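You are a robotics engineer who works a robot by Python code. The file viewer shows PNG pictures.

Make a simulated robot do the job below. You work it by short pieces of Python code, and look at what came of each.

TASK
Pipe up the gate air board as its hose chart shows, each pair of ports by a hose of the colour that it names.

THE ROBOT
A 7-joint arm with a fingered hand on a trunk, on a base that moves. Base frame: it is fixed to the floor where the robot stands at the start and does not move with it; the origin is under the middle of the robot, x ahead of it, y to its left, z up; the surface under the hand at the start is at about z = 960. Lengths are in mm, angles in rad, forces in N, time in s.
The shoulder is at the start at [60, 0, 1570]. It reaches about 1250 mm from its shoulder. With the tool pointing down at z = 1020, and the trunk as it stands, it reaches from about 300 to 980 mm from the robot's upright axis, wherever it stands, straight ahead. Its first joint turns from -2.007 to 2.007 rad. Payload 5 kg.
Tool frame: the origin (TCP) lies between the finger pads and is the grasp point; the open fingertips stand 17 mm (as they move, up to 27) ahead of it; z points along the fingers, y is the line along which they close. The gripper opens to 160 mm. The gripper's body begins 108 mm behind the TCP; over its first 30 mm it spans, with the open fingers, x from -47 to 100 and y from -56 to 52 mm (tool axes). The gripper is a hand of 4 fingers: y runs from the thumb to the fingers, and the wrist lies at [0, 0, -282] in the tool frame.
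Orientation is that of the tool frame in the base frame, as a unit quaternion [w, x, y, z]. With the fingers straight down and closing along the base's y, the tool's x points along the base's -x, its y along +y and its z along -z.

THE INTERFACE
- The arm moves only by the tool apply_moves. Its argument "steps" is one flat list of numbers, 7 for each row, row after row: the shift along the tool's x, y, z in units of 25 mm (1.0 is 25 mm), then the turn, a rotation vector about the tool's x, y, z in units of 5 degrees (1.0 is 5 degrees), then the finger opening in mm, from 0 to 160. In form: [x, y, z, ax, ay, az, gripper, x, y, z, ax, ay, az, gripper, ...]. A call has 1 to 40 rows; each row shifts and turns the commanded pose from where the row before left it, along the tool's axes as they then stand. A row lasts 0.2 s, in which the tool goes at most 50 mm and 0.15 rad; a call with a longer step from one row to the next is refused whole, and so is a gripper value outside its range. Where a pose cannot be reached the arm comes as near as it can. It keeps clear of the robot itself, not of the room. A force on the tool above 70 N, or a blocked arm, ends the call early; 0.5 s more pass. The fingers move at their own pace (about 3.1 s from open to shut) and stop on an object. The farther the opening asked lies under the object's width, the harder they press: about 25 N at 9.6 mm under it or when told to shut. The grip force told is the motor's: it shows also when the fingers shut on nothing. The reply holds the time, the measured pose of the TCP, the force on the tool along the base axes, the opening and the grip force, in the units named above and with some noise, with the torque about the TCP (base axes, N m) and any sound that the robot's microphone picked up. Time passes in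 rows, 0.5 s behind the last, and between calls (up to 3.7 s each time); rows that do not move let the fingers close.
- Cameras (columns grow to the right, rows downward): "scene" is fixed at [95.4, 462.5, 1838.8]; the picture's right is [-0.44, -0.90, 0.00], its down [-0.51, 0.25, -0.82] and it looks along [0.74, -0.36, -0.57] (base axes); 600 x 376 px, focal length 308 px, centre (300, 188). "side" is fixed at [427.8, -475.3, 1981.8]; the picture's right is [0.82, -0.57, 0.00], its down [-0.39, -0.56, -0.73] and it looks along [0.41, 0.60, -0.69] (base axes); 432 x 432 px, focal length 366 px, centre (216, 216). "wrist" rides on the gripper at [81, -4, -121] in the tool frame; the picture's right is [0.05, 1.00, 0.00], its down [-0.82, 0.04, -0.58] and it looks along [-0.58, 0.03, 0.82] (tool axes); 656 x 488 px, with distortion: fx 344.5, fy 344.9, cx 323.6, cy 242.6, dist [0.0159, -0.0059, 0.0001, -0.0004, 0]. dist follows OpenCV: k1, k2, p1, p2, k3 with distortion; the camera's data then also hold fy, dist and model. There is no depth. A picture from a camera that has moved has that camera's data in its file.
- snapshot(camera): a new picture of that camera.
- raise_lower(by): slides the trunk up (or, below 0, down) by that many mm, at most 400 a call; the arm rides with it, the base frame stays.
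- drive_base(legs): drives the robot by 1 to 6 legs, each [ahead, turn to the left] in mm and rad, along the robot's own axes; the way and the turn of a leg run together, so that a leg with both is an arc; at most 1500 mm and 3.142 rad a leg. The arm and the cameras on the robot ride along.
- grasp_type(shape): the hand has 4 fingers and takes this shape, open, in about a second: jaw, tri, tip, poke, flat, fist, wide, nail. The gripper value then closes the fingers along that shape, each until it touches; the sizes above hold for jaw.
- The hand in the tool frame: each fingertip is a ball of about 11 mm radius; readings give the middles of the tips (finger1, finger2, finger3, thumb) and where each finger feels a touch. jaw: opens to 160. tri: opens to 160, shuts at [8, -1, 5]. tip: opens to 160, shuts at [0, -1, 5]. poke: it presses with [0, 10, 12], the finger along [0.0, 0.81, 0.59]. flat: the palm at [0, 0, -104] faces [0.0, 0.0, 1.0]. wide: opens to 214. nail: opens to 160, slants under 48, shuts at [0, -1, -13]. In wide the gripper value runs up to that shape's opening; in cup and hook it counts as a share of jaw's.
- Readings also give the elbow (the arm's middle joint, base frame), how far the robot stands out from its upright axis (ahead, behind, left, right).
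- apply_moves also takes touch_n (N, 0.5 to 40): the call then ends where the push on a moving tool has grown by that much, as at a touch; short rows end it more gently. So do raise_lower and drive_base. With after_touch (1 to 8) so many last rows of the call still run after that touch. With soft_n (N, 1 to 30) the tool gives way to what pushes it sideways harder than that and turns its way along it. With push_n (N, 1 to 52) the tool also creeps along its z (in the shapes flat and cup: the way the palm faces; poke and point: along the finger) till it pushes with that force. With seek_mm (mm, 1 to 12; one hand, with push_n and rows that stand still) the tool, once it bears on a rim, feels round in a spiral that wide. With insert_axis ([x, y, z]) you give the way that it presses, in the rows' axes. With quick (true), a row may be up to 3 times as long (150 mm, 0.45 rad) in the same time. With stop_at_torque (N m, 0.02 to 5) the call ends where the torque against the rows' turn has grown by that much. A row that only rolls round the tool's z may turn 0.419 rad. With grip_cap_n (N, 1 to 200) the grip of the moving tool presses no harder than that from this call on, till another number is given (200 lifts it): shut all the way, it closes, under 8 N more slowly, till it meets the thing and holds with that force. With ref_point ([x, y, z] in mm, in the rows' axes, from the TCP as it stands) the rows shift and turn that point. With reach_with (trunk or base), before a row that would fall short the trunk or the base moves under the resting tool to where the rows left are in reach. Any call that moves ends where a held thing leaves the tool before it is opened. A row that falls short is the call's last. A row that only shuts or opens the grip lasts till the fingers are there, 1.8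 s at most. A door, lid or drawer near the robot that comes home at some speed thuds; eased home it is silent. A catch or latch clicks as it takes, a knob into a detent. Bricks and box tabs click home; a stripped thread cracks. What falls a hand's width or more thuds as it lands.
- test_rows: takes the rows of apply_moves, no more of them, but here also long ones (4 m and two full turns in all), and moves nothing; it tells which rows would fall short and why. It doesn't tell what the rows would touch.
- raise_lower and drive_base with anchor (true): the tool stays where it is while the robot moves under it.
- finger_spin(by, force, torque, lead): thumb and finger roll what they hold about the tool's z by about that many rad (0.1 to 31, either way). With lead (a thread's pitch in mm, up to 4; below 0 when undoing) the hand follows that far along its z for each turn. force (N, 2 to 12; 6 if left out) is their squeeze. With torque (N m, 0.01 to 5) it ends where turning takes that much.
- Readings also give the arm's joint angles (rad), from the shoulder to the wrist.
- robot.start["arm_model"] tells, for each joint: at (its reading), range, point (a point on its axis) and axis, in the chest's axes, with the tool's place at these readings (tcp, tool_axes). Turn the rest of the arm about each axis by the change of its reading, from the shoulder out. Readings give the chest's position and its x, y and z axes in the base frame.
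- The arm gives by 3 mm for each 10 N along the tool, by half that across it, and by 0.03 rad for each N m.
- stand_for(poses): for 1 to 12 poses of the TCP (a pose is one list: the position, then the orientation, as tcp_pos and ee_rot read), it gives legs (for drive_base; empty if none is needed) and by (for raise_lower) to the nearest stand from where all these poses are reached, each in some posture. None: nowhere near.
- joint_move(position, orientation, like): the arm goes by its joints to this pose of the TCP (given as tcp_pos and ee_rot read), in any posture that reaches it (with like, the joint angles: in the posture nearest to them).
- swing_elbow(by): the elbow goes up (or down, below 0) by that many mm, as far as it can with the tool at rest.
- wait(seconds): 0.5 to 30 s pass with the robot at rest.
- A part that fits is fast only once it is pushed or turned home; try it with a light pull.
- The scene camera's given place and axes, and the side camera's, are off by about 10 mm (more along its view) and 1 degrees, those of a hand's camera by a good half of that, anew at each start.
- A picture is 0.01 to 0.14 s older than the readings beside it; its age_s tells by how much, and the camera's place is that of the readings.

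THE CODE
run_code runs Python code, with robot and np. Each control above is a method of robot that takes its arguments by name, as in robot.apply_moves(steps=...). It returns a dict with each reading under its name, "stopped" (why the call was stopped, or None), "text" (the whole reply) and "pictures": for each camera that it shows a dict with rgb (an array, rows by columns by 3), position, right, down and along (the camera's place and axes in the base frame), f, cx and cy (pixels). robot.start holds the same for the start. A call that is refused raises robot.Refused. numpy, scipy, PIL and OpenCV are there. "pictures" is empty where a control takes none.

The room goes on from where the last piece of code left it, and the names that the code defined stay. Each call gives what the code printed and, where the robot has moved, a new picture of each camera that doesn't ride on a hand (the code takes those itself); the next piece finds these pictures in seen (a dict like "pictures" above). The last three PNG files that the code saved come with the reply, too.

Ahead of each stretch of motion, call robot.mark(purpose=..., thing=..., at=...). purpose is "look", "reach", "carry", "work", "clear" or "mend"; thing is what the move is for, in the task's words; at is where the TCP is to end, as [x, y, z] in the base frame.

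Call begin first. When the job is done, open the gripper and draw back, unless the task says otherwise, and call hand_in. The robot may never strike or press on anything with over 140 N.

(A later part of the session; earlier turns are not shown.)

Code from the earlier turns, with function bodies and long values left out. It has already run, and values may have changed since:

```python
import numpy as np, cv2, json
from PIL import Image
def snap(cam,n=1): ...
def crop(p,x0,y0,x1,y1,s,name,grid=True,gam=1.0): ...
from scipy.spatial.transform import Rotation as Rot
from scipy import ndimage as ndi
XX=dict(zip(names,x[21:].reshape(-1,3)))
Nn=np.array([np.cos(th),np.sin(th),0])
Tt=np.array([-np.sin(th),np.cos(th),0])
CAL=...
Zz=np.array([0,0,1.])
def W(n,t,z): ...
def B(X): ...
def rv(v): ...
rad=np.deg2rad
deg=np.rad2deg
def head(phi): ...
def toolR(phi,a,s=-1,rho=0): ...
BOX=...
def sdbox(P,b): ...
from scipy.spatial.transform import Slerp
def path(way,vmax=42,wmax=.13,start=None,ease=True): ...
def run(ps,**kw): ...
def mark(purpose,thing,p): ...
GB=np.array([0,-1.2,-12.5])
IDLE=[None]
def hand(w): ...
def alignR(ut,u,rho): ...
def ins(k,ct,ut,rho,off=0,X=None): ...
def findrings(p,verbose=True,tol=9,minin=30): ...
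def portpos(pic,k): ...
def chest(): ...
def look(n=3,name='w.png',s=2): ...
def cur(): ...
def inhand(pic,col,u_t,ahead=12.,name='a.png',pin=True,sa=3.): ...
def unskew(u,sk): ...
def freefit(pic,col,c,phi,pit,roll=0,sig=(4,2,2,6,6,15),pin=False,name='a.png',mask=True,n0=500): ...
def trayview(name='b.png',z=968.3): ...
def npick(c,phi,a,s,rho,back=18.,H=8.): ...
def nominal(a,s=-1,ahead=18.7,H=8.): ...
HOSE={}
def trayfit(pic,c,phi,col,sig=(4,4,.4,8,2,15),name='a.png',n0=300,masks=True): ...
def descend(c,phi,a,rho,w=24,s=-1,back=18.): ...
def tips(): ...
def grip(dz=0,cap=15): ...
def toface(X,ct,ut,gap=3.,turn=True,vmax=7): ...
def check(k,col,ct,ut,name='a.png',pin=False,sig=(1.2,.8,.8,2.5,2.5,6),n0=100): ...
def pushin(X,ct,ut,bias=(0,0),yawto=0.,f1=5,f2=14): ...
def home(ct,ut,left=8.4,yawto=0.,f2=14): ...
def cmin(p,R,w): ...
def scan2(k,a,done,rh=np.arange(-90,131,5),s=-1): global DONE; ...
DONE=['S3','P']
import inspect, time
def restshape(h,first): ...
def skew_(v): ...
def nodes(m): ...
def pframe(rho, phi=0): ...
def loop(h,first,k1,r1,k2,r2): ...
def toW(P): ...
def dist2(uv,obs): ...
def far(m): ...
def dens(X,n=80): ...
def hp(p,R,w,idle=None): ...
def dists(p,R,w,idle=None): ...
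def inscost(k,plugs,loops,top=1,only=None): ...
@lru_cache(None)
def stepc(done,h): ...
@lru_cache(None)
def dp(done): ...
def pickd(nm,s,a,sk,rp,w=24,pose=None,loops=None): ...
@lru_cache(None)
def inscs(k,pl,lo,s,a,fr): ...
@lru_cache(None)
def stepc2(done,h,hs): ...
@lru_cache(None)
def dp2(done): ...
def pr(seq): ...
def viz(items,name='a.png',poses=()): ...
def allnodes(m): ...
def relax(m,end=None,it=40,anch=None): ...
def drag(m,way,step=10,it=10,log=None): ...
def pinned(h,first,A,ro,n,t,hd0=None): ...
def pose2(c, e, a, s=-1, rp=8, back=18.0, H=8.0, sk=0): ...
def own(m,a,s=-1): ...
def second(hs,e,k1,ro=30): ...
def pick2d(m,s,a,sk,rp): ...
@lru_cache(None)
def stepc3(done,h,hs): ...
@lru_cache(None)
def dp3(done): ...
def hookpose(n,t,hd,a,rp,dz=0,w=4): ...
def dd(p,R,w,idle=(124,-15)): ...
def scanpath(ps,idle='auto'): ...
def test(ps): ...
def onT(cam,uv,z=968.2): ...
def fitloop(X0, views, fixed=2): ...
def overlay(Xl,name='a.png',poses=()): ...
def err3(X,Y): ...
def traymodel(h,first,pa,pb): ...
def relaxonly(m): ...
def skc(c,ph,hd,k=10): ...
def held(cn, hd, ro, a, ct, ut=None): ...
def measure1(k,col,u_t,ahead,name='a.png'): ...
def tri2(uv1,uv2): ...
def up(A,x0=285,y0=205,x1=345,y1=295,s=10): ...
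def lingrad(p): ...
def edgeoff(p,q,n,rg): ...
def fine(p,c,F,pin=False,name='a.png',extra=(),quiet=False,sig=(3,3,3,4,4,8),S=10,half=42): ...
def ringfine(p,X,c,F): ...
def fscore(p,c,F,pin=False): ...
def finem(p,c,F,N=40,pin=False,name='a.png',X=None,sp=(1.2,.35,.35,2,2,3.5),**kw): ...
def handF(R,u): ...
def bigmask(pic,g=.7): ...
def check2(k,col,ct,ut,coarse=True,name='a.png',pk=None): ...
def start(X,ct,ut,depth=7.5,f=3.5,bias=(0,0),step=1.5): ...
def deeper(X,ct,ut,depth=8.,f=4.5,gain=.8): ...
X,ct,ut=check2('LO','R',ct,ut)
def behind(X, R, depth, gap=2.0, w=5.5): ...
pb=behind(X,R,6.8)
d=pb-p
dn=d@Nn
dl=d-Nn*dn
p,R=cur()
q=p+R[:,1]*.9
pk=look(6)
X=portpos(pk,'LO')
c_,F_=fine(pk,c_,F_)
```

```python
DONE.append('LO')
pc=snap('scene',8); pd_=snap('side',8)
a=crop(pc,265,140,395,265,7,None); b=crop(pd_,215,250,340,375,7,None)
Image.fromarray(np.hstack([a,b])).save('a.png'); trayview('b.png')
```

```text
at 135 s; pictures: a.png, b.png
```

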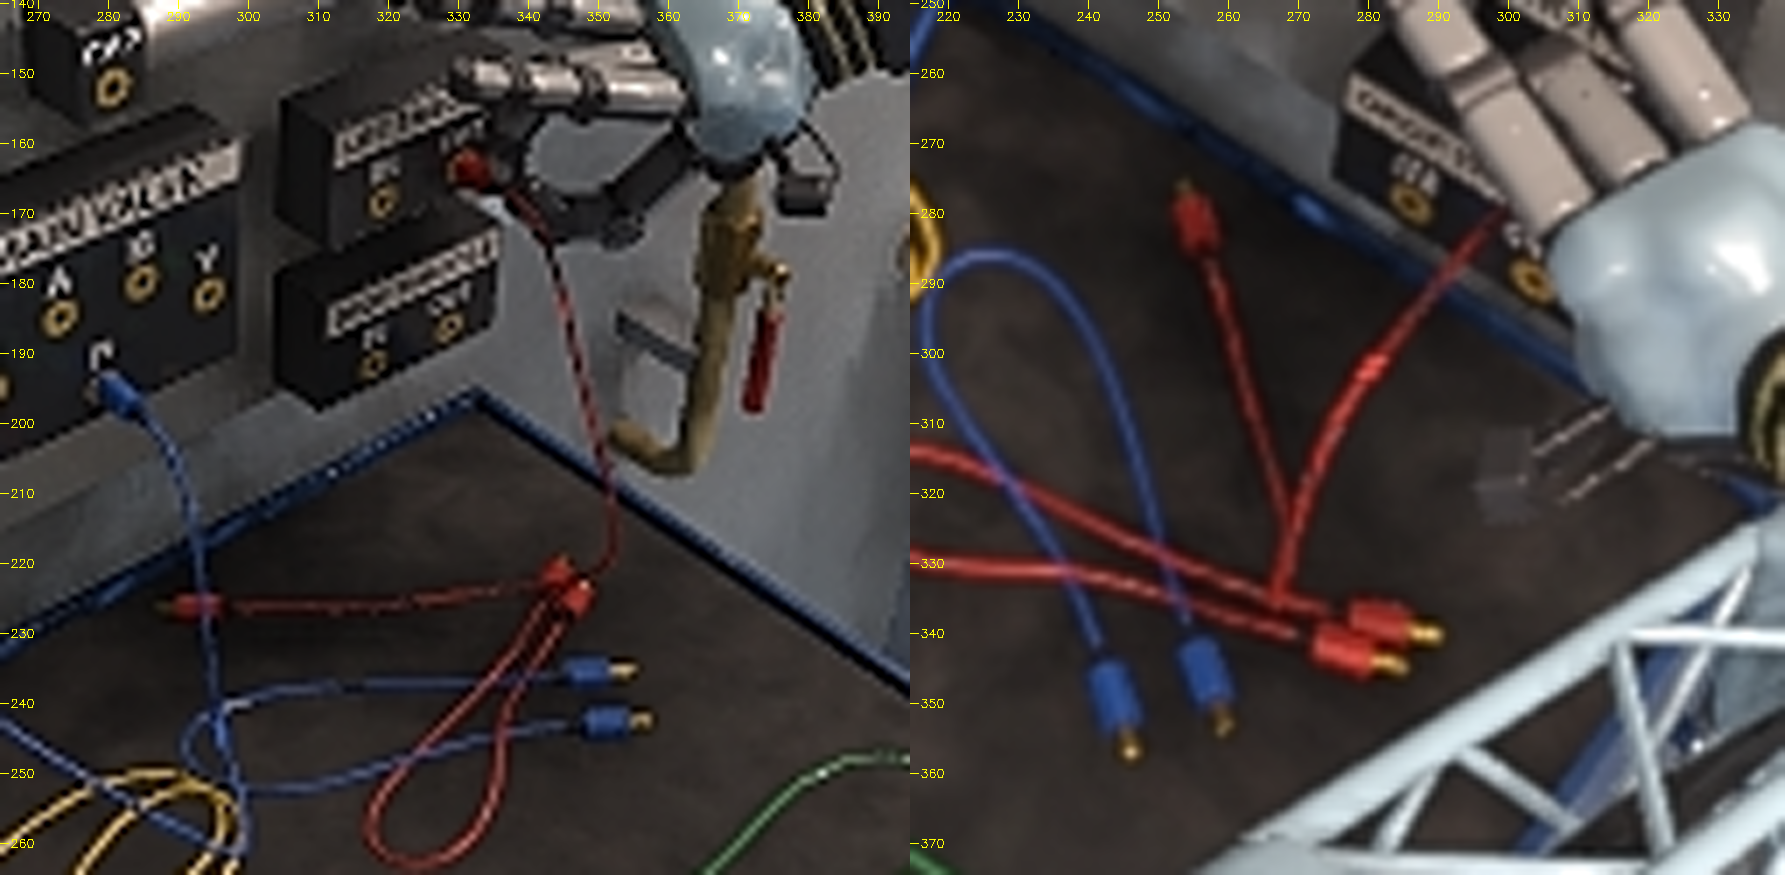

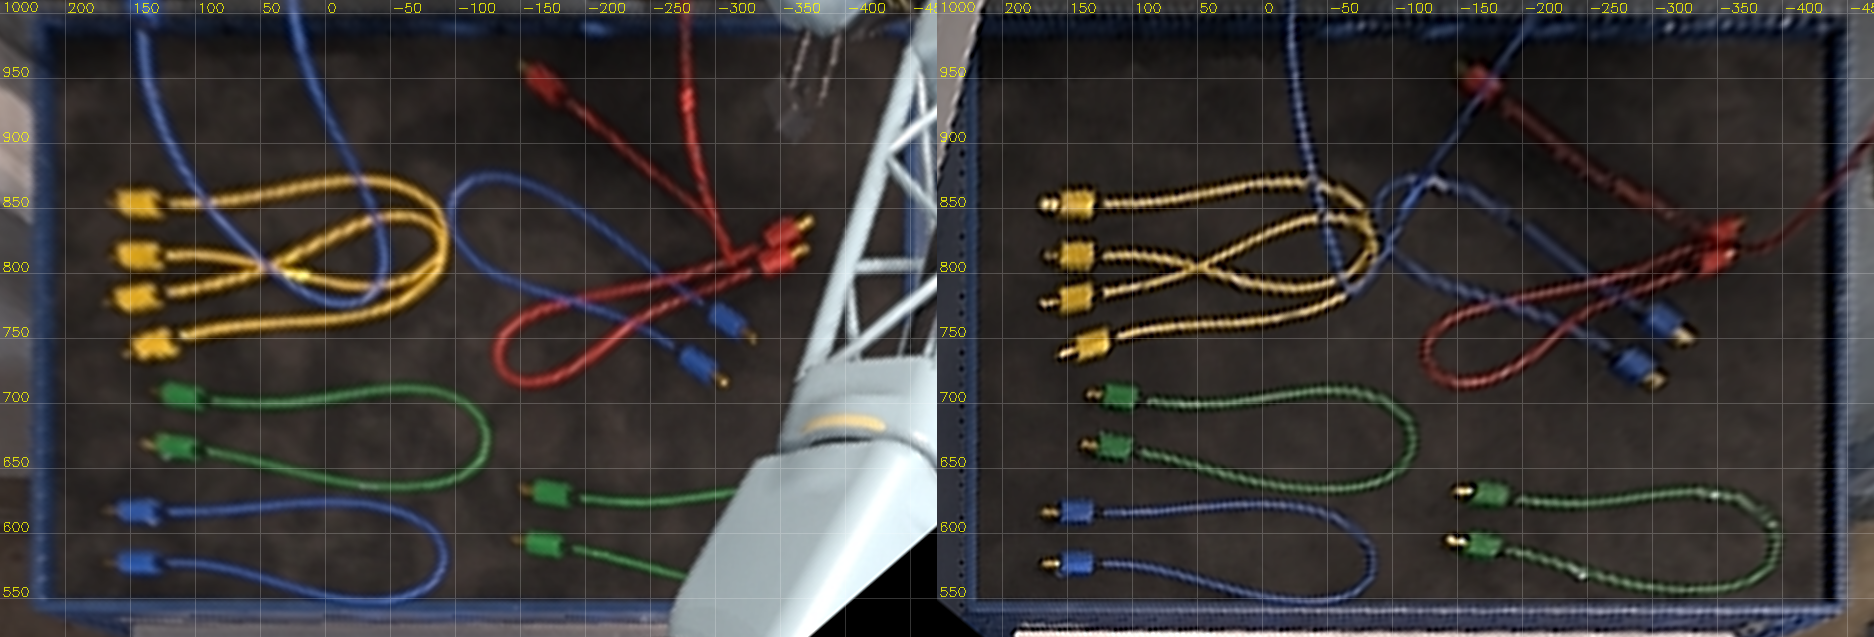

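```python
m=pinned('R1','b',B(XX['LO'])-[12,0,0],50,946,-168); print(far(m))
osc=np.array([(240,606),(330,605),(420,601),(500,590),(600,572),(614,535),(606,460),(580,365),(552,260),(520,205)])/7+[265,140]-.5
osd=(np.array([(1212,265),(1240,355),(1270,460),(1287,520),(1279,600),(1300,510),(1330,430),(1375,365),(1430,290),(1495,220)])-[910,0])/7+[215,250]-.5
Xr=fitloop(nodes(m),[(pc,CAL['scene'],osc),(pd_,CAL['side'],osd)]); print(Xr[::6].round().tolist()); HOSE['R1']=Xr[:-7]
for a,rp in((56,7),(50,9),(45,11)):
    for hd in(36,42,48):
        p,R=npick(W(946,-168,968.2),hd,a,-1,rp); print(a,hd,dd(p,R,24))
```

```text
(array([ 946., -168.,  969.]), 54, -6)
rms px 0.14 length 512.0
[[915.0, -343.0, 1213.0], [876.0, -344.0, 1206.0], [846.0, -338.0, 1186.0], [821.0, -331.0, 1157.0], [801.0, -327.0, 1125.0], [784.0, -327.0, 1090.0], [776.0, -330.0, 1048.0], [787.0, -327.0, 1012.0], [817.0, -313.0, 992.0], [845.0, -289.0, 980.0], [869.0, -263.0, 972.0], [894.0, -235.0, 968.0], [917.0, -207.0, 967.0], [940.0, -177.0, 968.0]]
56 36 ([(-13, 'body', 'DROP'), (6, 'f1', 'tray')], [(-5, 'wrist', 'R1'), (52, 'f1', 'SP')])
56 42 ([(-21, 'body', 'DROP'), (6, 'f1', 'tray')], [(-18, 'wrist', 'R1'), (50, 'f1', 'SP')])
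56 48 ([(-26, 'body', 'DROP'), (-7, 'wrist', 'plugLO')], [(-29, 'wrist', 'R1'), (45, 'f3', 'SP')])
50 36 ([(-6, 'body', 'DROP'), (8, 'f1', 'tray')], [(-23, 'wrist', 'R1'), (51, 'f1', 'SP')])
50 42 ([(-14, 'body', 'DROP'), (8, 'f1', 'tray')], [(-39, 'wrist', 'R1'), (48, 'f1', 'SP')])
50 48 ([(-22, 'body', 'DROP'), (4, 'wrist', 'plugLO')], [(-52, 'wrist', 'R1'), (42, 'f3', 'SP')])
45 36 ([(3, 'body', 'DROP'), (10, 'f1', 'tray')], [(-35, 'wrist', 'R1'), (50, 'f1', 'SP')])
45 42 ([(-6, 'body', 'DROP'), (10, 'f1', 'tray')], [(-53, 'wrist', 'R1'), (46, 'f1', 'SP')])
45 48 ([(-14, 'body', 'DROP'), (10, 'f1', 'tray')], [(-43, 'wrist', 'R1'), (39, 'f3', 'SP')])
at 135 s; pictures: none, as the robot has not moved
```

```python
c1=W(946,-168,969); HD,AA,RPk=26,54,7
pg,Rg=npick(c1,HD,AA,-1,RPk,back=7,H=12); print(dd(pg,Rg,28))
p,R=cur()
def mid(R0,R1,s): return Slerp([0,1],Rot.from_matrix([R0,R1]))(s).as_matrix()
ps0=[(p-Nn*4,R,12),(p-Nn*12-R[:,2]*4,R,14)]
way=[(p-Nn*30-R[:,2]*25+Zz*18,mid(R,Rg,.1),18),(W(850,-255,1235),mid(R,Rg,.55),24),(W(862,-190,1130),Rg,28),(W(905,-180,1030),Rg,28),(pg+Zz*18,Rg,28)]
ps=ps0+path(way,start=ps0[-1][:2],vmax=38); ps[2]=ps[2][:2]+(16,); test(ps)
print([(i,)+dd(x[0],x[1],20)[1][0] for i,x in enumerate(ps)])
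```

```text
([(-4, 'body', 'DROP'), (9, 'f1', 'tray')], [(20, 'wrist', 'R1'), (58, 'f1', 'SP')])
16 rows [(-8, 'f3', 'SP', 11), (-5, 'body', 'DROP', 15), (-2, 'nails', 'plugLO', 0), (2, 'f3', 'RODb', 0), (2, 'nails', 'R1', 1), (27, 'f1', 'tray', 15)] 
  every row is in reach
fingertips at the last pose, as now bent (base frame): [[859.0, 142.0, 998.0], [948.0, 73.0, 1001.0], [896.0, 171.0, 1035.0], [965.0, 50.0, 999.0]]
[(0, 8, 'th', 'R1'), (1, 5, 'nails', 'R1'), (2, 12, 'nails', 'R1'), (3, 29, 'nails', 'R1'), (4, 21, 'th', 'R1'), (5, 12, 'th', 'R1'), (6, 18, 'th', 'R1'), (7, 11, 'th', 'R1'), (8, 14, 'th', 'R1'), (9, 34, 'th', 'R1'), (10, 12, 'f3', 'SP'), (11, -8, 'f3', 'SP'), (12, -2, 'f1', 'SP'), (13, 13, 'f1', 'SP'), (14, 32, 'wrist', 'R1'), (15, 28, 'wrist', 'R1')]
at 135 s; pictures: scene, side
```

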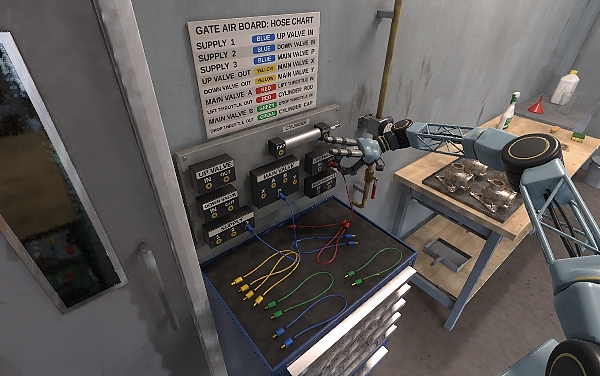

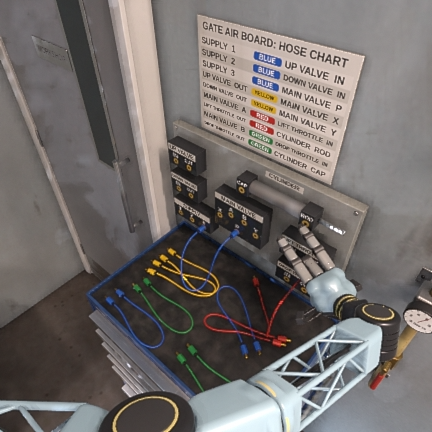

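```python
from scipy.spatial import cKDTree
from scipy.optimize import minimize
BOX['gauge']=(875,998,-665,-570,1245,1345); BOX['pipe']=(915,998,-640,-595,850,2200); BOX['cock']=(870,998,-645,-585,930,1090)
G0=np.array([480.,-720,930]); GS=6.; GN=(90,182,125)
GP=G0+GS*np.stack(np.meshgrid(*[np.arange(k) for k in GN],indexing='ij'),-1).reshape(-1,3)
HARD0=np.min([sdbox(GP,b) for k,b in BOX.items() if k!='tray'],0).astype(np.float32).reshape(GN); MAP={}
def remap():
    pl=np.vstack([B(XX[k])-np.c_[np.arange(2,28,3.),np.zeros((9,2))] for k in DONE])
    MAP['hard']=np.minimum(HARD0,(cKDTree(pl).query(GP,distance_upper_bound=150)[0].clip(0,150)-8.5).reshape(GN)).astype(np.float32)
    MAP['soft']=(cKDTree(np.vstack([dens(v,200) for v in HOSE.values()])).query(GP,distance_upper_bound=120)[0].clip(0,120)-2).reshape(GN).astype(np.float32)
def look3(nm,P): return ndi.map_coordinates(MAP[nm],((P-G0)/GS).T,order=1,mode='nearest')
MB=np.array([Nn,Tt,Zz])
def spheres(w,ct=None,ut=None):
    IDLE[0]=(124,-15); H=dict(hand(w)); IDLE[0]=None; S=[v for v in H.values()]
    if ct is not None:
        H2=hand(10); S+=[H2['f1'],H2['f3'],np.array([np.r_[ct+ut*k,r_] for k,r_ in((-6,9),(6,9),(22,4))])]
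    return np.vstack(S)
def plan(goal,via0,S,start=None,mh=14,ms=14,it=40,fixR=False,wl=.02):
    # goal and via0 are (p,R); via points are moved (and turned a little) for room and shortness
    p0,R0=start or cur(); K=len(via0); NSs=9
    ends=[]
    def build(x):
        x=x.reshape(K,6); return [(p0,R0)]+[(v[0]+x[i,:3]@MB,rv(x[i,3:]/150@MB)@v[1]) for i,v in enumerate(via0)]+[goal]
    def samp(pts):
        P=[];Q=[]; s=np.arange(1,NSs+1)/NSs
        for a,b in zip(pts,pts[1:]):
            P.append(a[0]+s[:,None]*(b[0]-a[0])); Q.append(Rot.from_rotvec(s[:,None]*Rot.from_matrix(b[1]@a[1].T).as_rotvec()).as_matrix()@a[1])
        return np.vstack(P),np.vstack(Q)
    def cl(P,Q):
        X=(np.einsum('nij,sj->nsi',Q,S[:,:3])+P[:,None])@MB.T; f=X.reshape(-1,3); sh=X.shape[:2]
        return np.minimum(look3('hard',f).reshape(sh),X[...,2]-966+0*X[...,0])-S[:,3],look3('soft',f).reshape(sh)-S[:,3],X
    he,se,_=cl(np.array([p0,goal[0]]),np.array([R0,goal[1]]))
    def cost(x):
        pts=build(x); P,Q=samp(pts); h,s,X=cl(P,Q); d0=np.linalg.norm(P-p0,axis=1)[:,None]; d1=np.linalg.norm(P-goal[0],axis=1)[:,None]
        th=np.minimum(mh,np.minimum(he[0]+d0*.25,he[1]+d1*.25)); ts=np.minimum(ms,np.minimum(se[0]+d0*.2,se[1]+d1*.2))
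        dl=np.linalg.norm(np.diff(np.vstack([p0,P]),axis=0),axis=1); da=np.array([Rot.from_matrix(b[1]@a[1].T).magnitude() for a,b in zip(pts,pts[1:])])
        seg=np.array([b[0]-a[0] for a,b in zip(pts,pts[1:])]); sl=np.linalg.norm(seg,axis=1)+1; un=seg/sl[:,None]
        return (((np.clip(th-h,0,None)**2).sum(1)*.15+(np.clip(ts-s,0,30)**2).sum(1)*.02)*(dl+4)/12).sum()+wl*(dl.sum()+260*da.sum())+((1-(un[1:]*un[:-1]).sum(1))**2).sum()*1.5+(sl**2).sum()*1e-5
    so=minimize(cost,np.zeros(6*K),method='L-BFGS-B',options=dict(maxiter=it,eps=.3)); pts=build(so.x)
    print('plan cost',round(cost(np.zeros(6*K)),1),'->',round(so.fun,1),[B(v[0]).round().tolist() for v in pts[1:-1]]); return pts[1:]
t0=time.time(); remap(); print(time.time()-t0)
for a,rp in((48,9),(50,8)):
  for hd in(20,24,28): print(a,hd,dd(*npick(c1,hd,a,-1,rp,back=7,H=12),28))
```

```text
1.2214913368225098
48 20 ([(7, 'body', 'DROP'), (11, 'f1', 'tray')], [(20, 'th', 'R1'), (60, 'f1', 'SP')])
48 24 ([(2, 'body', 'DROP'), (11, 'f1', 'tray')], [(13, 'wrist', 'R1'), (59, 'f1', 'SP')])
48 28 ([(-3, 'body', 'DROP'), (11, 'f1', 'tray')], [(1, 'wrist', 'R1'), (58, 'f1', 'SP')])
50 20 ([(5, 'body', 'DROP'), (9, 'f1', 'tray')], [(21, 'th', 'R1'), (60, 'f1', 'SP')])
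50 24 ([(0, 'body', 'DROP'), (9, 'f1', 'tray')], [(18, 'wrist', 'R1'), (59, 'f1', 'SP')])
50 28 ([(-5, 'body', 'DROP'), (9, 'f1', 'tray')], [(6, 'wrist', 'R1'), (58, 'f1', 'SP')])
at 135 s; pictures: none, as the robot has not moved
```

```python
HD,AA,RPk=22,48,8.5
pg,Rg=npick(c1,HD,AA,-1,RPk,back=9,H=12); print(dd(pg+Zz*16,Rg,26))
p,R=cur(); ps0=[(p-Nn*4,R,12),(p-Nn*12-R[:,2]*4,R,14)]
pts=plan((pg+Zz*16,Rg),[(p-Nn*30-R[:,2]*25+Zz*18,mid(R,Rg,.1)),(W(850,-250,1225),mid(R,Rg,.6)),(W(870,-225,1090),Rg),(W(905,-200,1015),Rg)],spheres(24),start=ps0[-1][:2])
ps=ps0+path([q+(w_,) for q,w_ in zip(pts,(16,22,26,26,26))],start=ps0[-1][:2],vmax=38); ps[2]=ps[2][:2]+(16,); ok=test(ps)
```

```text
([(4, 'body', 'DROP'), (26, 'f1', 'tray')], [(26, 'wrist', 'R1'), (51, 'f1', 'SP')])
plan cost 255.7 -> 19.3 [[853.0, -346.0, 1225.0], [831.0, -230.0, 1202.0], [877.0, -237.0, 1105.0], [897.0, -209.0, 1036.0]]
20 rows [(-2, 'nails', 'plugLO', 0), (2, 'f3', 'RODb', 0), (2, 'nails', 'R1', 1), (4, 'body', 'DROP', 19), (11, 'f3', 'SP', 14), (26, 'f1', 'tray', 19)] 
  every row is in reach
fingertips at the last pose, as now bent (base frame): [[864.0, 150.0, 997.0], [947.0, 73.0, 999.0], [902.0, 172.0, 1039.0], [963.0, 49.0, 996.0]]
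at 135 s; pictures: scene, side
```

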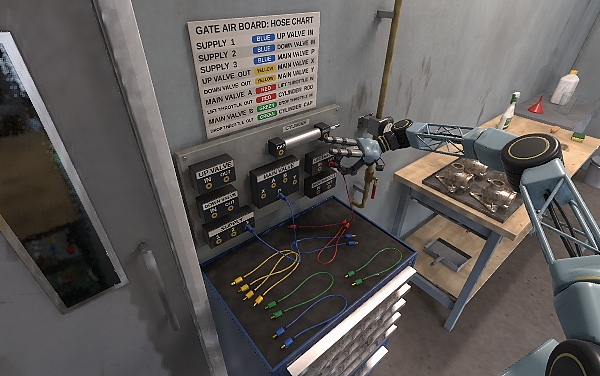

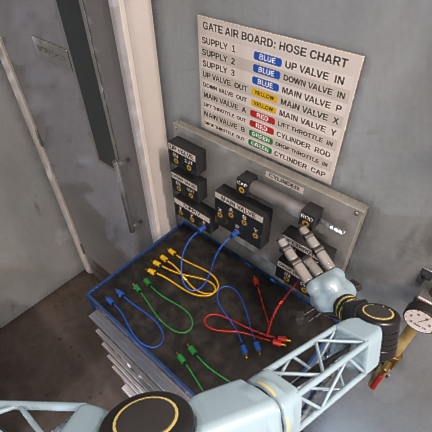

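```python
def go2(ps,k,m1,m2,**kw):
    # two marks on one flowing path
    mark(m1[0],m1[1],ps[k-1][0]); r=run(ps[:k],**kw)
    if r['stopped']: return r
    mark(m2[0],m2[1],m2[2]); return run(ps[k:])
pre=pg+Zz*16-head(HD)*9; pts[-1]=(pre,Rg)
ps=ps0+path([q+(w_,) for q,w_ in zip(pts,(16,22,26,26,26))],start=ps0[-1][:2],vmax=38); ps[2]=ps[2][:2]+(16,)
if test(ps):
    go2(ps,4,('clear','red hose at LIFT THROTTLE OUT'),('reach','other plug of the red hose',pg))
    pk=look(4); c1,F1=freefit(pk,'R',c1,52,-4,sig=(6,6,1.5,7,5,20)); c1,F1=fine(pk,c1,F1)
```

```text
19 rows [(-2, 'nails', 'plugLO', 0), (2, 'f3', 'RODb', 0), (2, 'nails', 'R1', 1), (10, 'f3', 'SP', 13), (11, 'body', 'DROP', 18), (26, 'f1', 'tray', 18)] 
  every row is in reach
fingertips at the last pose, as now bent (base frame): [[856.0, 144.0, 997.0], [939.0, 68.0, 999.0], [894.0, 167.0, 1039.0], [955.0, 43.0, 996.0]]
t 135.8 stop None ntz [ 877.3 -343.  1218.9] F [-0.1  0.   0.7] M [0.02, 0.01, -0.01] w 9.8 gf 0.0 q [0.836, 1.25, 0.981, 1.098, 0.063, 1.051, -1.997]
    fingertips: [[29.4, 121.0, -10.6], [0.3, 13.8, -13.4], [-30.3, 121.7, -11.8], [-0.4, -17.4, -13.9]] | joints allow a turn about the tool's z of: [5.411, -1.396]
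t 139.5 stop None ntz [ 935.3 -167.2  986.5] F [1.  0.4 0.2] M [-0.03, -0.01, -0.02] w 25.0 gf 0.1 q [0.6, 1.323, 0.824, 1.44, -0.442, 0.213, -2.182]
    fingertips: [[29.7, 122.0, -12.1], [0.0, 23.1, -11.1], [-29.5, 121.3, -12.1], [-0.2, -27.0, -13.3]] | joints allow a turn about the tool's z of: [6.283, -1.396]
plug [ 942.5 -169.9  969.2] phi,pitch,roll [51.7  0.1 -0. ] score 0.75 n 200 med 0.3 sd [0.3 0.2 0.1 0.2 0.1 0.2]
fine plug [ 946.1 -168.1  968. ] phi,pitch,roll [51.8 -0.1 -0.3] n 195 med 0.18 sd [0.2 0.2 0.1 0.2 0.1 0.2]
at 139 s; pictures: scene, side, w.png, a.png
```

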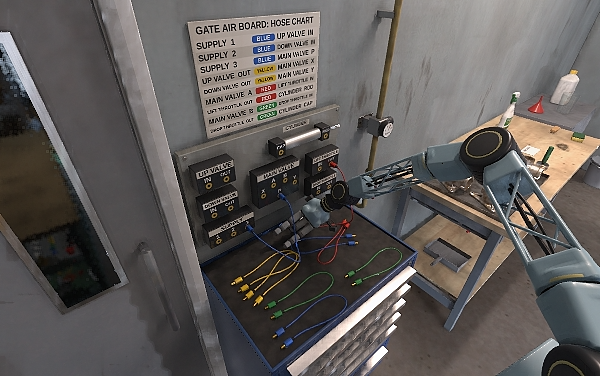

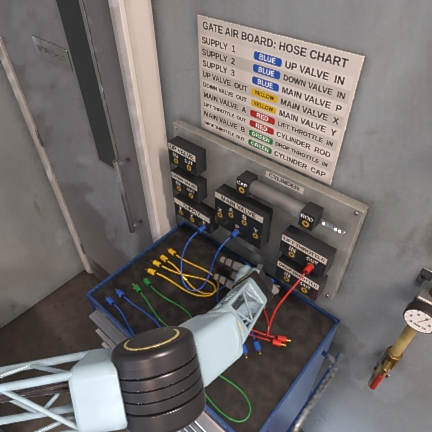

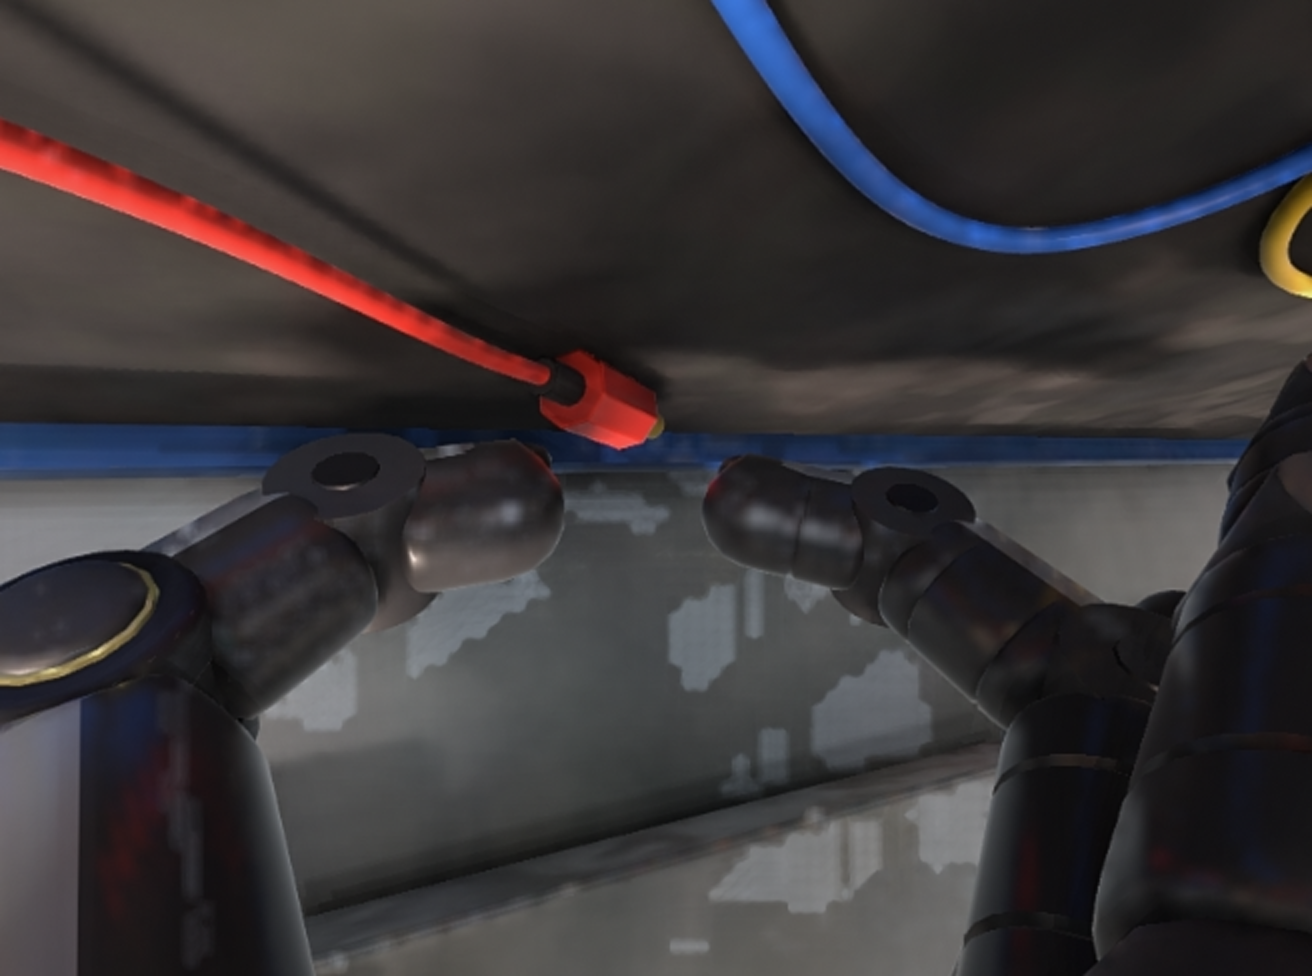

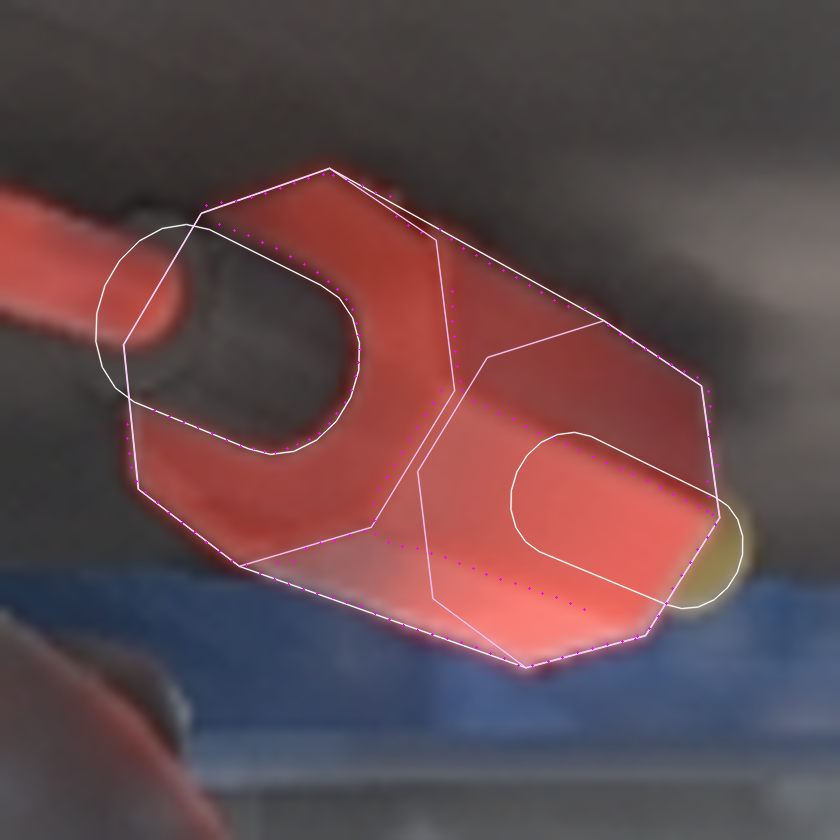

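```python
def lanes(k,a,ahead=10,rh=np.arange(-130,131,10),s=-1,form=False):
    c_t,u_t=nominal(a,s,19.5 if form else ahead,8 if form else 12); out=[]
    for ro in rh:
        R=alignR(u_t,Nn,ro); p1=XX[k]+Nn*((14 if form else 7.5)-26.4)-R@c_t; co=np.array([7.4*s,-.2,.3]); p2=XX[k]+Nn*(14.4-38.4)-R@co
        o=[dd(p1,R,10,None),dd(p1,R,10)]+([] if form else [dd(p2,R,6)])
        h=min(min([y for y in x[0] if y[1] not in('nails',) or y[2].startswith('plug')] or [(30,'','')]) for x in o); so=min(x[1][0] for x in o)
        out.append(f"{ro}:{h[0]}"+(f"({h[1]}-{h[2]})" if h[0]<5 else '')+(f"[{so[0]} {so[1]}-{so[2]}]" if so[0]<10 else ''))
    print(k,'a',a,'form' if form else 'two',' '.join(out))
del HOSE['R1']; HOSE['R1']=Xr[:22]
for a in(48,56): lanes('ROD',a,rh=np.arange(-40,101,10))
```

```text
ROD a 48 two -40:-2(f3-MAIN) -30:7 -20:-4(f3-CYL) -10:-11(f3-CYL) 0:-14(f3-CYL) 10:-5(f3-CYL) 20:10 30:24 40:30 50:30 60:30 70:30 80:30 90:30 100:30
ROD a 56 two -40:-3(f3-MAIN) -30:6 -20:-3(f3-CYL) -10:-11(f3-CYL) 0:-14(f3-CYL) 10:-10(f3-CYL) 20:5 30:19 40:30 50:30 60:30 70:30 80:30 90:30 100:30
at 139 s; pictures: none, as the robot has not moved
```

```python
def midpose(c,F,hd,a,rp,back=9,H=11.3,s=-1):
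    e=B(F[:,0]); pit=deg(np.arcsin(e[2])); u=head(hd); R=toolR(hd,a,s,rp); Q=rv(np.cross(u,Zz)*rad(pit))
    g=c+Q@(-u*back+Zz*H); return g-R@(GB+[0,1.0,0]),R
def pickrows(pg,Rg,w,lift,v=5.5):
    ps=path([(pg+Zz*3,Rg,w)],vmax=v,wmax=.05,ease=False)+[(pg+Zz*.8,Rg,w),(pg,Rg,w),(pg,Rg,w),(pg,Rg,0),(pg,Rg,0)]
    return ps+[(pg+lift*.3,Rg,0),(pg+lift,Rg,0)]
def zero(ps): return [(a_,b_,0) for a_,b_,c_ in ps]
pg,Rg=midpose(c1,F1,HD,AA,RPk); print(dd(pg,Rg,26))
c_t,u_t=nominal(AA,-1,10,11.5); pl,Rl=ins('ROD',c_t,u_t,40,40); lift=Zz*8-head(HD)*5
pts=plan((pl,Rl),[(W(900,-195,1020),Rg),(W(862,-215,1130),mid(Rg,Rl,.3)),(W(850,-260,1280),mid(Rg,Rl,.7))],spheres(10,c_t,u_t),start=(pg+lift,Rg))
ps1=pickrows(pg,Rg,26,lift); ps2=zero(path([q+(0,) for q in pts],start=(pg+lift,Rg),vmax=34)); ok=test(ps1+ps2)
if ok:
    run(ps1[:-2],grip_cap_n=17); pk=look(3,'w.png'); ct,ut=inhand(pk,'R',unskew(u_t,8),10,pin=False)
```

```text
([(6, 'body', 'DROP'), (9, 'f1', 'tray')], [(19, 'wrist', 'R1'), (60, 'f1', 'SP')])
plan cost 65.8 -> 16.6 [[888.0, -242.0, 1017.0], [868.0, -219.0, 1159.0], [862.0, -244.0, 1271.0]]
26 rows [(-11, 'f1', 'tray', 7), (4, 'body', 'DROP', 3), (13, 'th', 'R1', 16), (24, 'f3', 'plugP', 17), (28, 'f3', 'MAIN', 17), (29, 'f3', 'CYL', 23)] 
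  every row is in reach
fingertips at the last pose, as now bent (base frame): [[867.0, 3.0, 1415.0], [910.0, -78.0, 1367.0], [917.0, -12.0, 1446.0], [918.0, -116.0, 1337.0]]
t 142.6 stop None ntz [ 944.9 -166.2  969.1] F [-1.4  0.6  2.7] M [0.16, 0.19, -0.02] w 8.7 gf 11.7 q [0.585, 1.363, 0.826, 1.395, -0.452, 0.218, -2.194]
    mean force: [-0.17, 0.07, 0.59] | fingertips: [[29.4, 108.5, -2.5], [0.0, 13.2, -11.6], [-29.8, 108.1, -1.7], [-0.3, -19.2, -14.2]] | touch: [[35.8, 107.8, 2.4], [3.5, 5.6, -3.4], -, [4.6, -9.6, -3.3]] | joints allow a turn about the tool's z of: [6.283, -1.396]
plug [ 948.1 -166.7  967.5] phi,pitch,roll [21.6  0.5  8.7] score 0.69 n 102 med 0.15 sd [0.3 0.2 0.1 0.3 0.2 0.7]
in tool: c [-0.2 -2.   4.2] a -48.4 skew -0.6 roll 0.3 | ahead,below,side [11.4 12.7  1. ] tip [-19.9  -2.3  21.7]
at 143 s; pictures: scene, side, w.png, a.png
```

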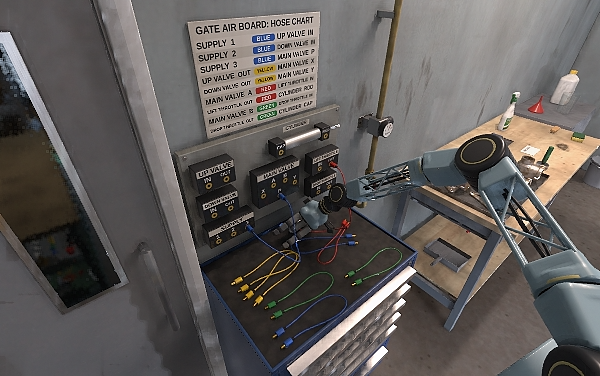

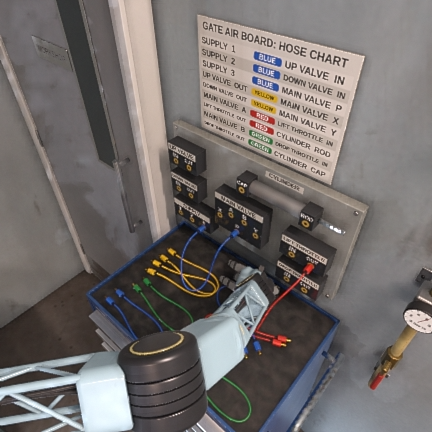

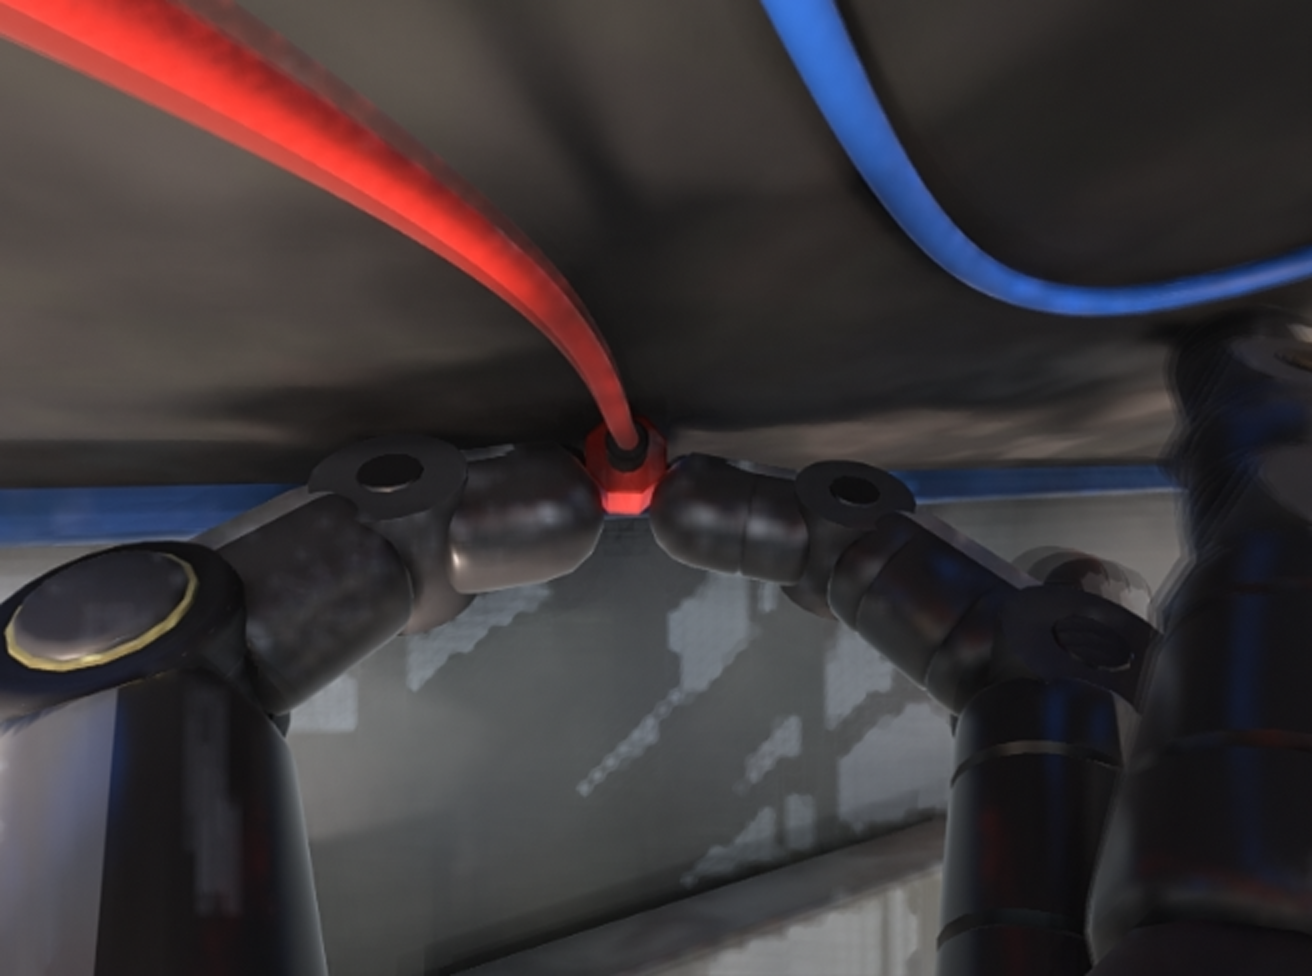

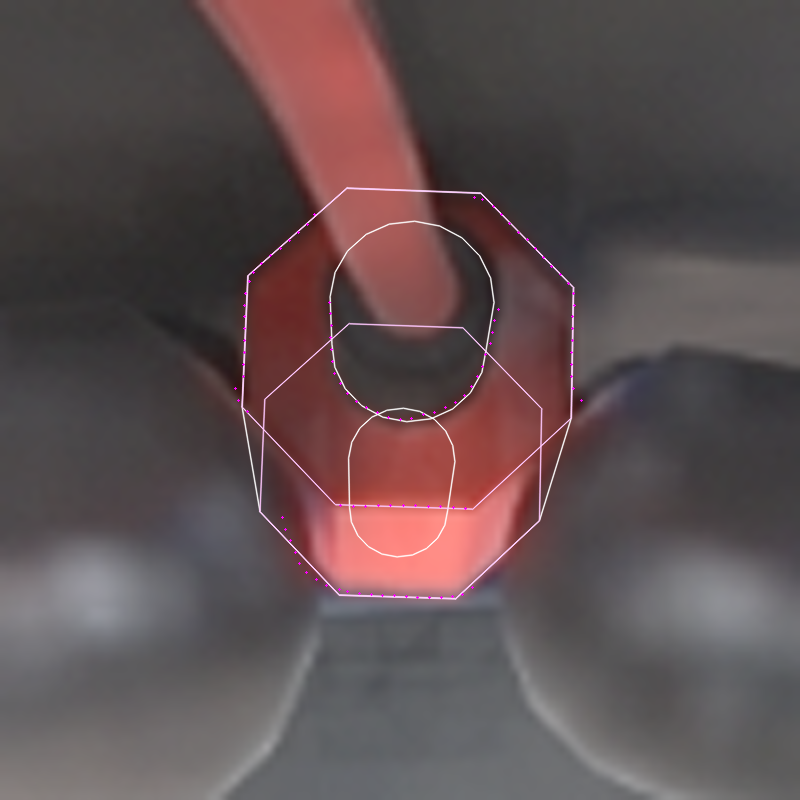

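```python
p,R=cur(); pl,Rl=ins('ROD',ct,ut,40,40); pts[-1]=(pl,Rl)
ps=[(p+lift*.3,R,0),(p+lift,R,0)]+zero(path([q+(0,) for q in pts],start=(p+lift,R),vmax=34))
mark('carry','red hose plug to CYLINDER ROD',ins('ROD',ct,ut,40,0)[0]); run(ps)
def measure1(k,col,ct,ut,name='a.png'):
    pk=look(5); g=(pk['tips'][1]+pk['tips'][3])/2; ct,ut=inhand(pk,col,ut,(ct-g)@ut,pin=False,name=None); return check2(k,col,ct,ut,False,name,pk)
X,ct,ut=measure1('ROD','R',ct,ut)
```

```text
t 147.3 stop None ntz [ 870.5 -301.1 1348.2] F [-0.1  0.1  0.4] M [-0.02, 0.02, -0.04] w 5.6 gf 7.4 q [1.005, 1.016, 1.164, 1.485, -0.049, 0.616, -1.873]
    fingertips: [[30.1, 94.6, 5.5], [0.1, 13.2, -10.4], [-29.6, 94.0, 4.7], [0.2, -18.0, -13.3]] | touch: [-, [3.8, 6.5, -2.1], -, [3.8, -9.2, -1.2]] | joints allow a turn about the tool's z of: [5.585, -1.745]
plug [ 875.2 -300.1 1343.8] phi,pitch,roll [-1.3  2.2 -7. ] score 0.67 n 111 med 0.28 sd [0.3 0.1 0.1 0.2 0.3 0.6]
in tool: c [-1.4 -1.3  6.3] a -50.8 skew -0.4 roll 0.9 | ahead,below,side [12.7 13.1  1.1] tip [-21.8  -1.5  23. ]
port ROD [ 927.2 -302.8 1345. ] shift [0.2 0.5 0.9] ['CAP', 'LI']
ring shift [-0.25  0.18] n 19 med 0.07
fine plug [ 873.7 -300.3 1343.6] phi,pitch,roll [-0.6 -0.7 -7.2] n 103 med 0.14 sd [0.3 0.1 0.1 0.3 0.2 0.5]
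in hand: a 48.1 skew -1.6 ahead 11.8 below 12.6
pin tip - port (n,t,z) [-27.1   2.5  -2. ] yaw,pitch -0.6 -0.7
at 148 s; pictures: scene, side, w.png, a.png
```

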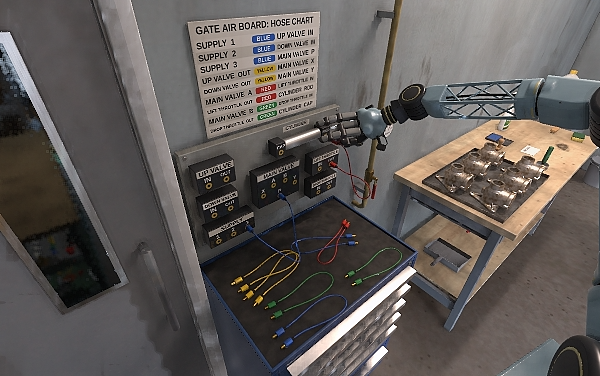

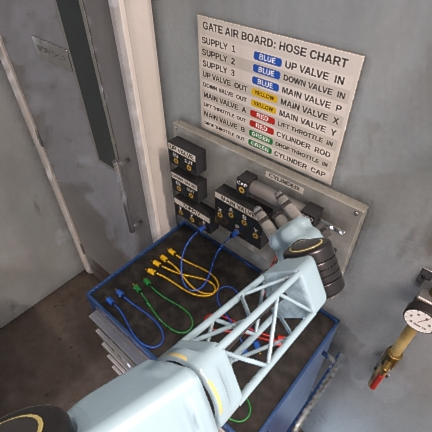

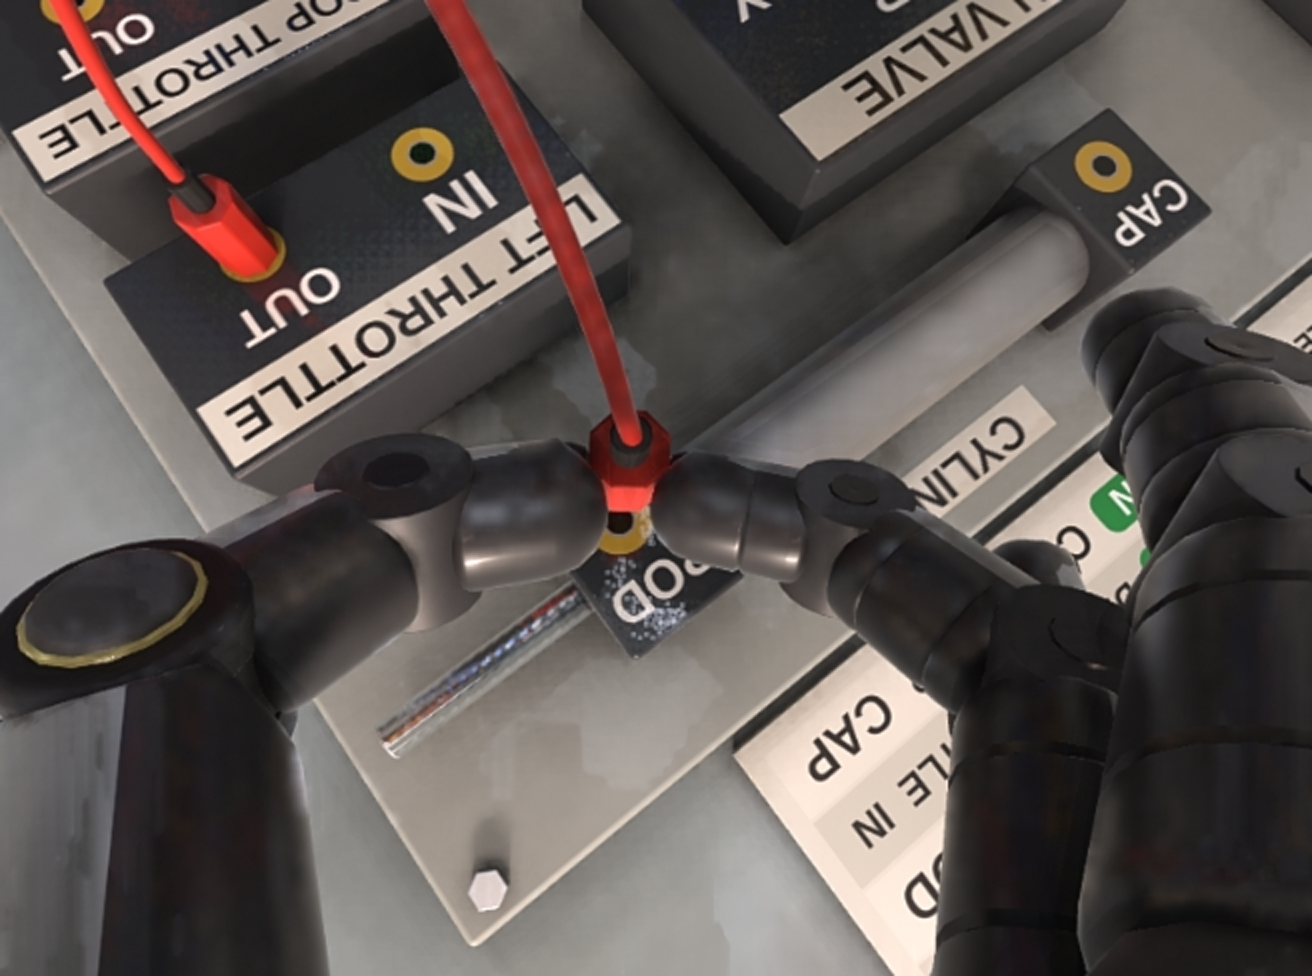

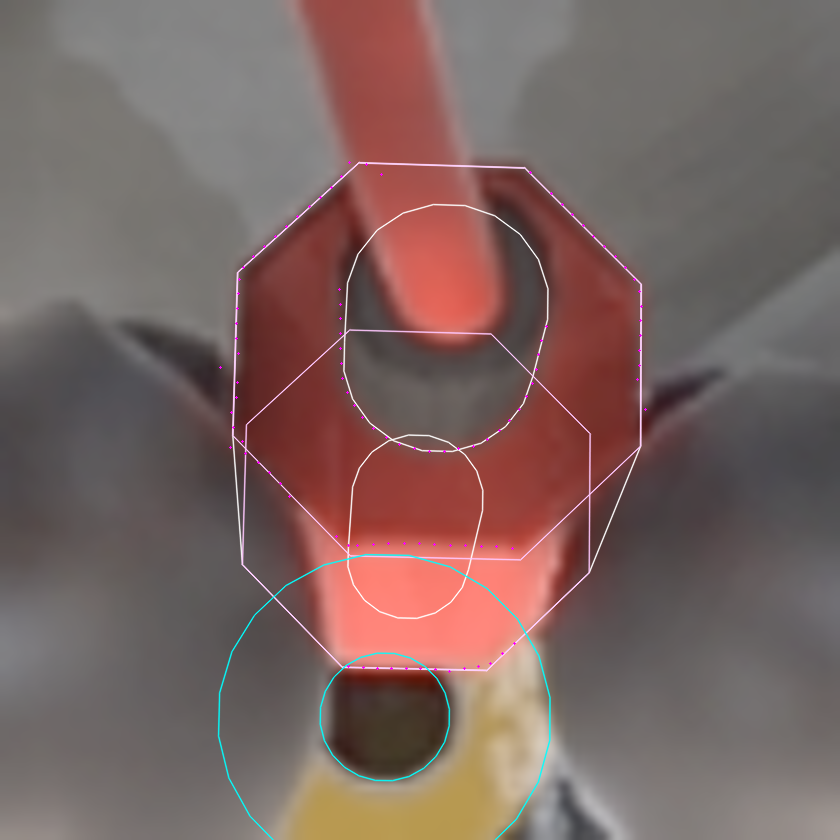

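```python
toface(X,ct,ut,gap=3.5); X,ct,ut=check2('ROD','R',ct,ut,coarse=False)
```

```text
t 149.2 stop None ntz [ 895.7 -304.  1347.9] F [ 0.1 -0.  -0.9] M [-0.01, 0.0, 0.01] w 5.6 gf 7.1 q [0.956, 1.042, 1.152, 1.414, -0.056, 0.637, -1.873]
    fingertips: [[30.1, 94.6, 5.5], [0.1, 13.2, -10.4], [-29.6, 94.0, 4.7], [0.2, -18.0, -13.3]] | touch: [-, [4.4, 5.8, -1.3], -, [3.9, -8.8, -1.1]] | joints allow a turn about the tool's z of: [5.585, -1.745]
port ROD [ 927.4 -302.4 1345.2] shift [0.4 1.  1.1] ['CAP', 'LI']
ring shift [-0.07  0.19] n 13 med 0.05
fine plug [ 898.8 -302.2 1344.8] phi,pitch,roll [ 0.3 -0.1 -6.7] n 99 med 0.11 sd [0.3 0.1 0.1 0.2 0.2 0.5]
in hand: a 47.8 skew -1.1 ahead 11.6 below 12.5
pin tip - port (n,t,z) [-2.2  0.4 -0.7] yaw,pitch 0.3 -0.1
at 149 s; pictures: scene, side, a.png
```

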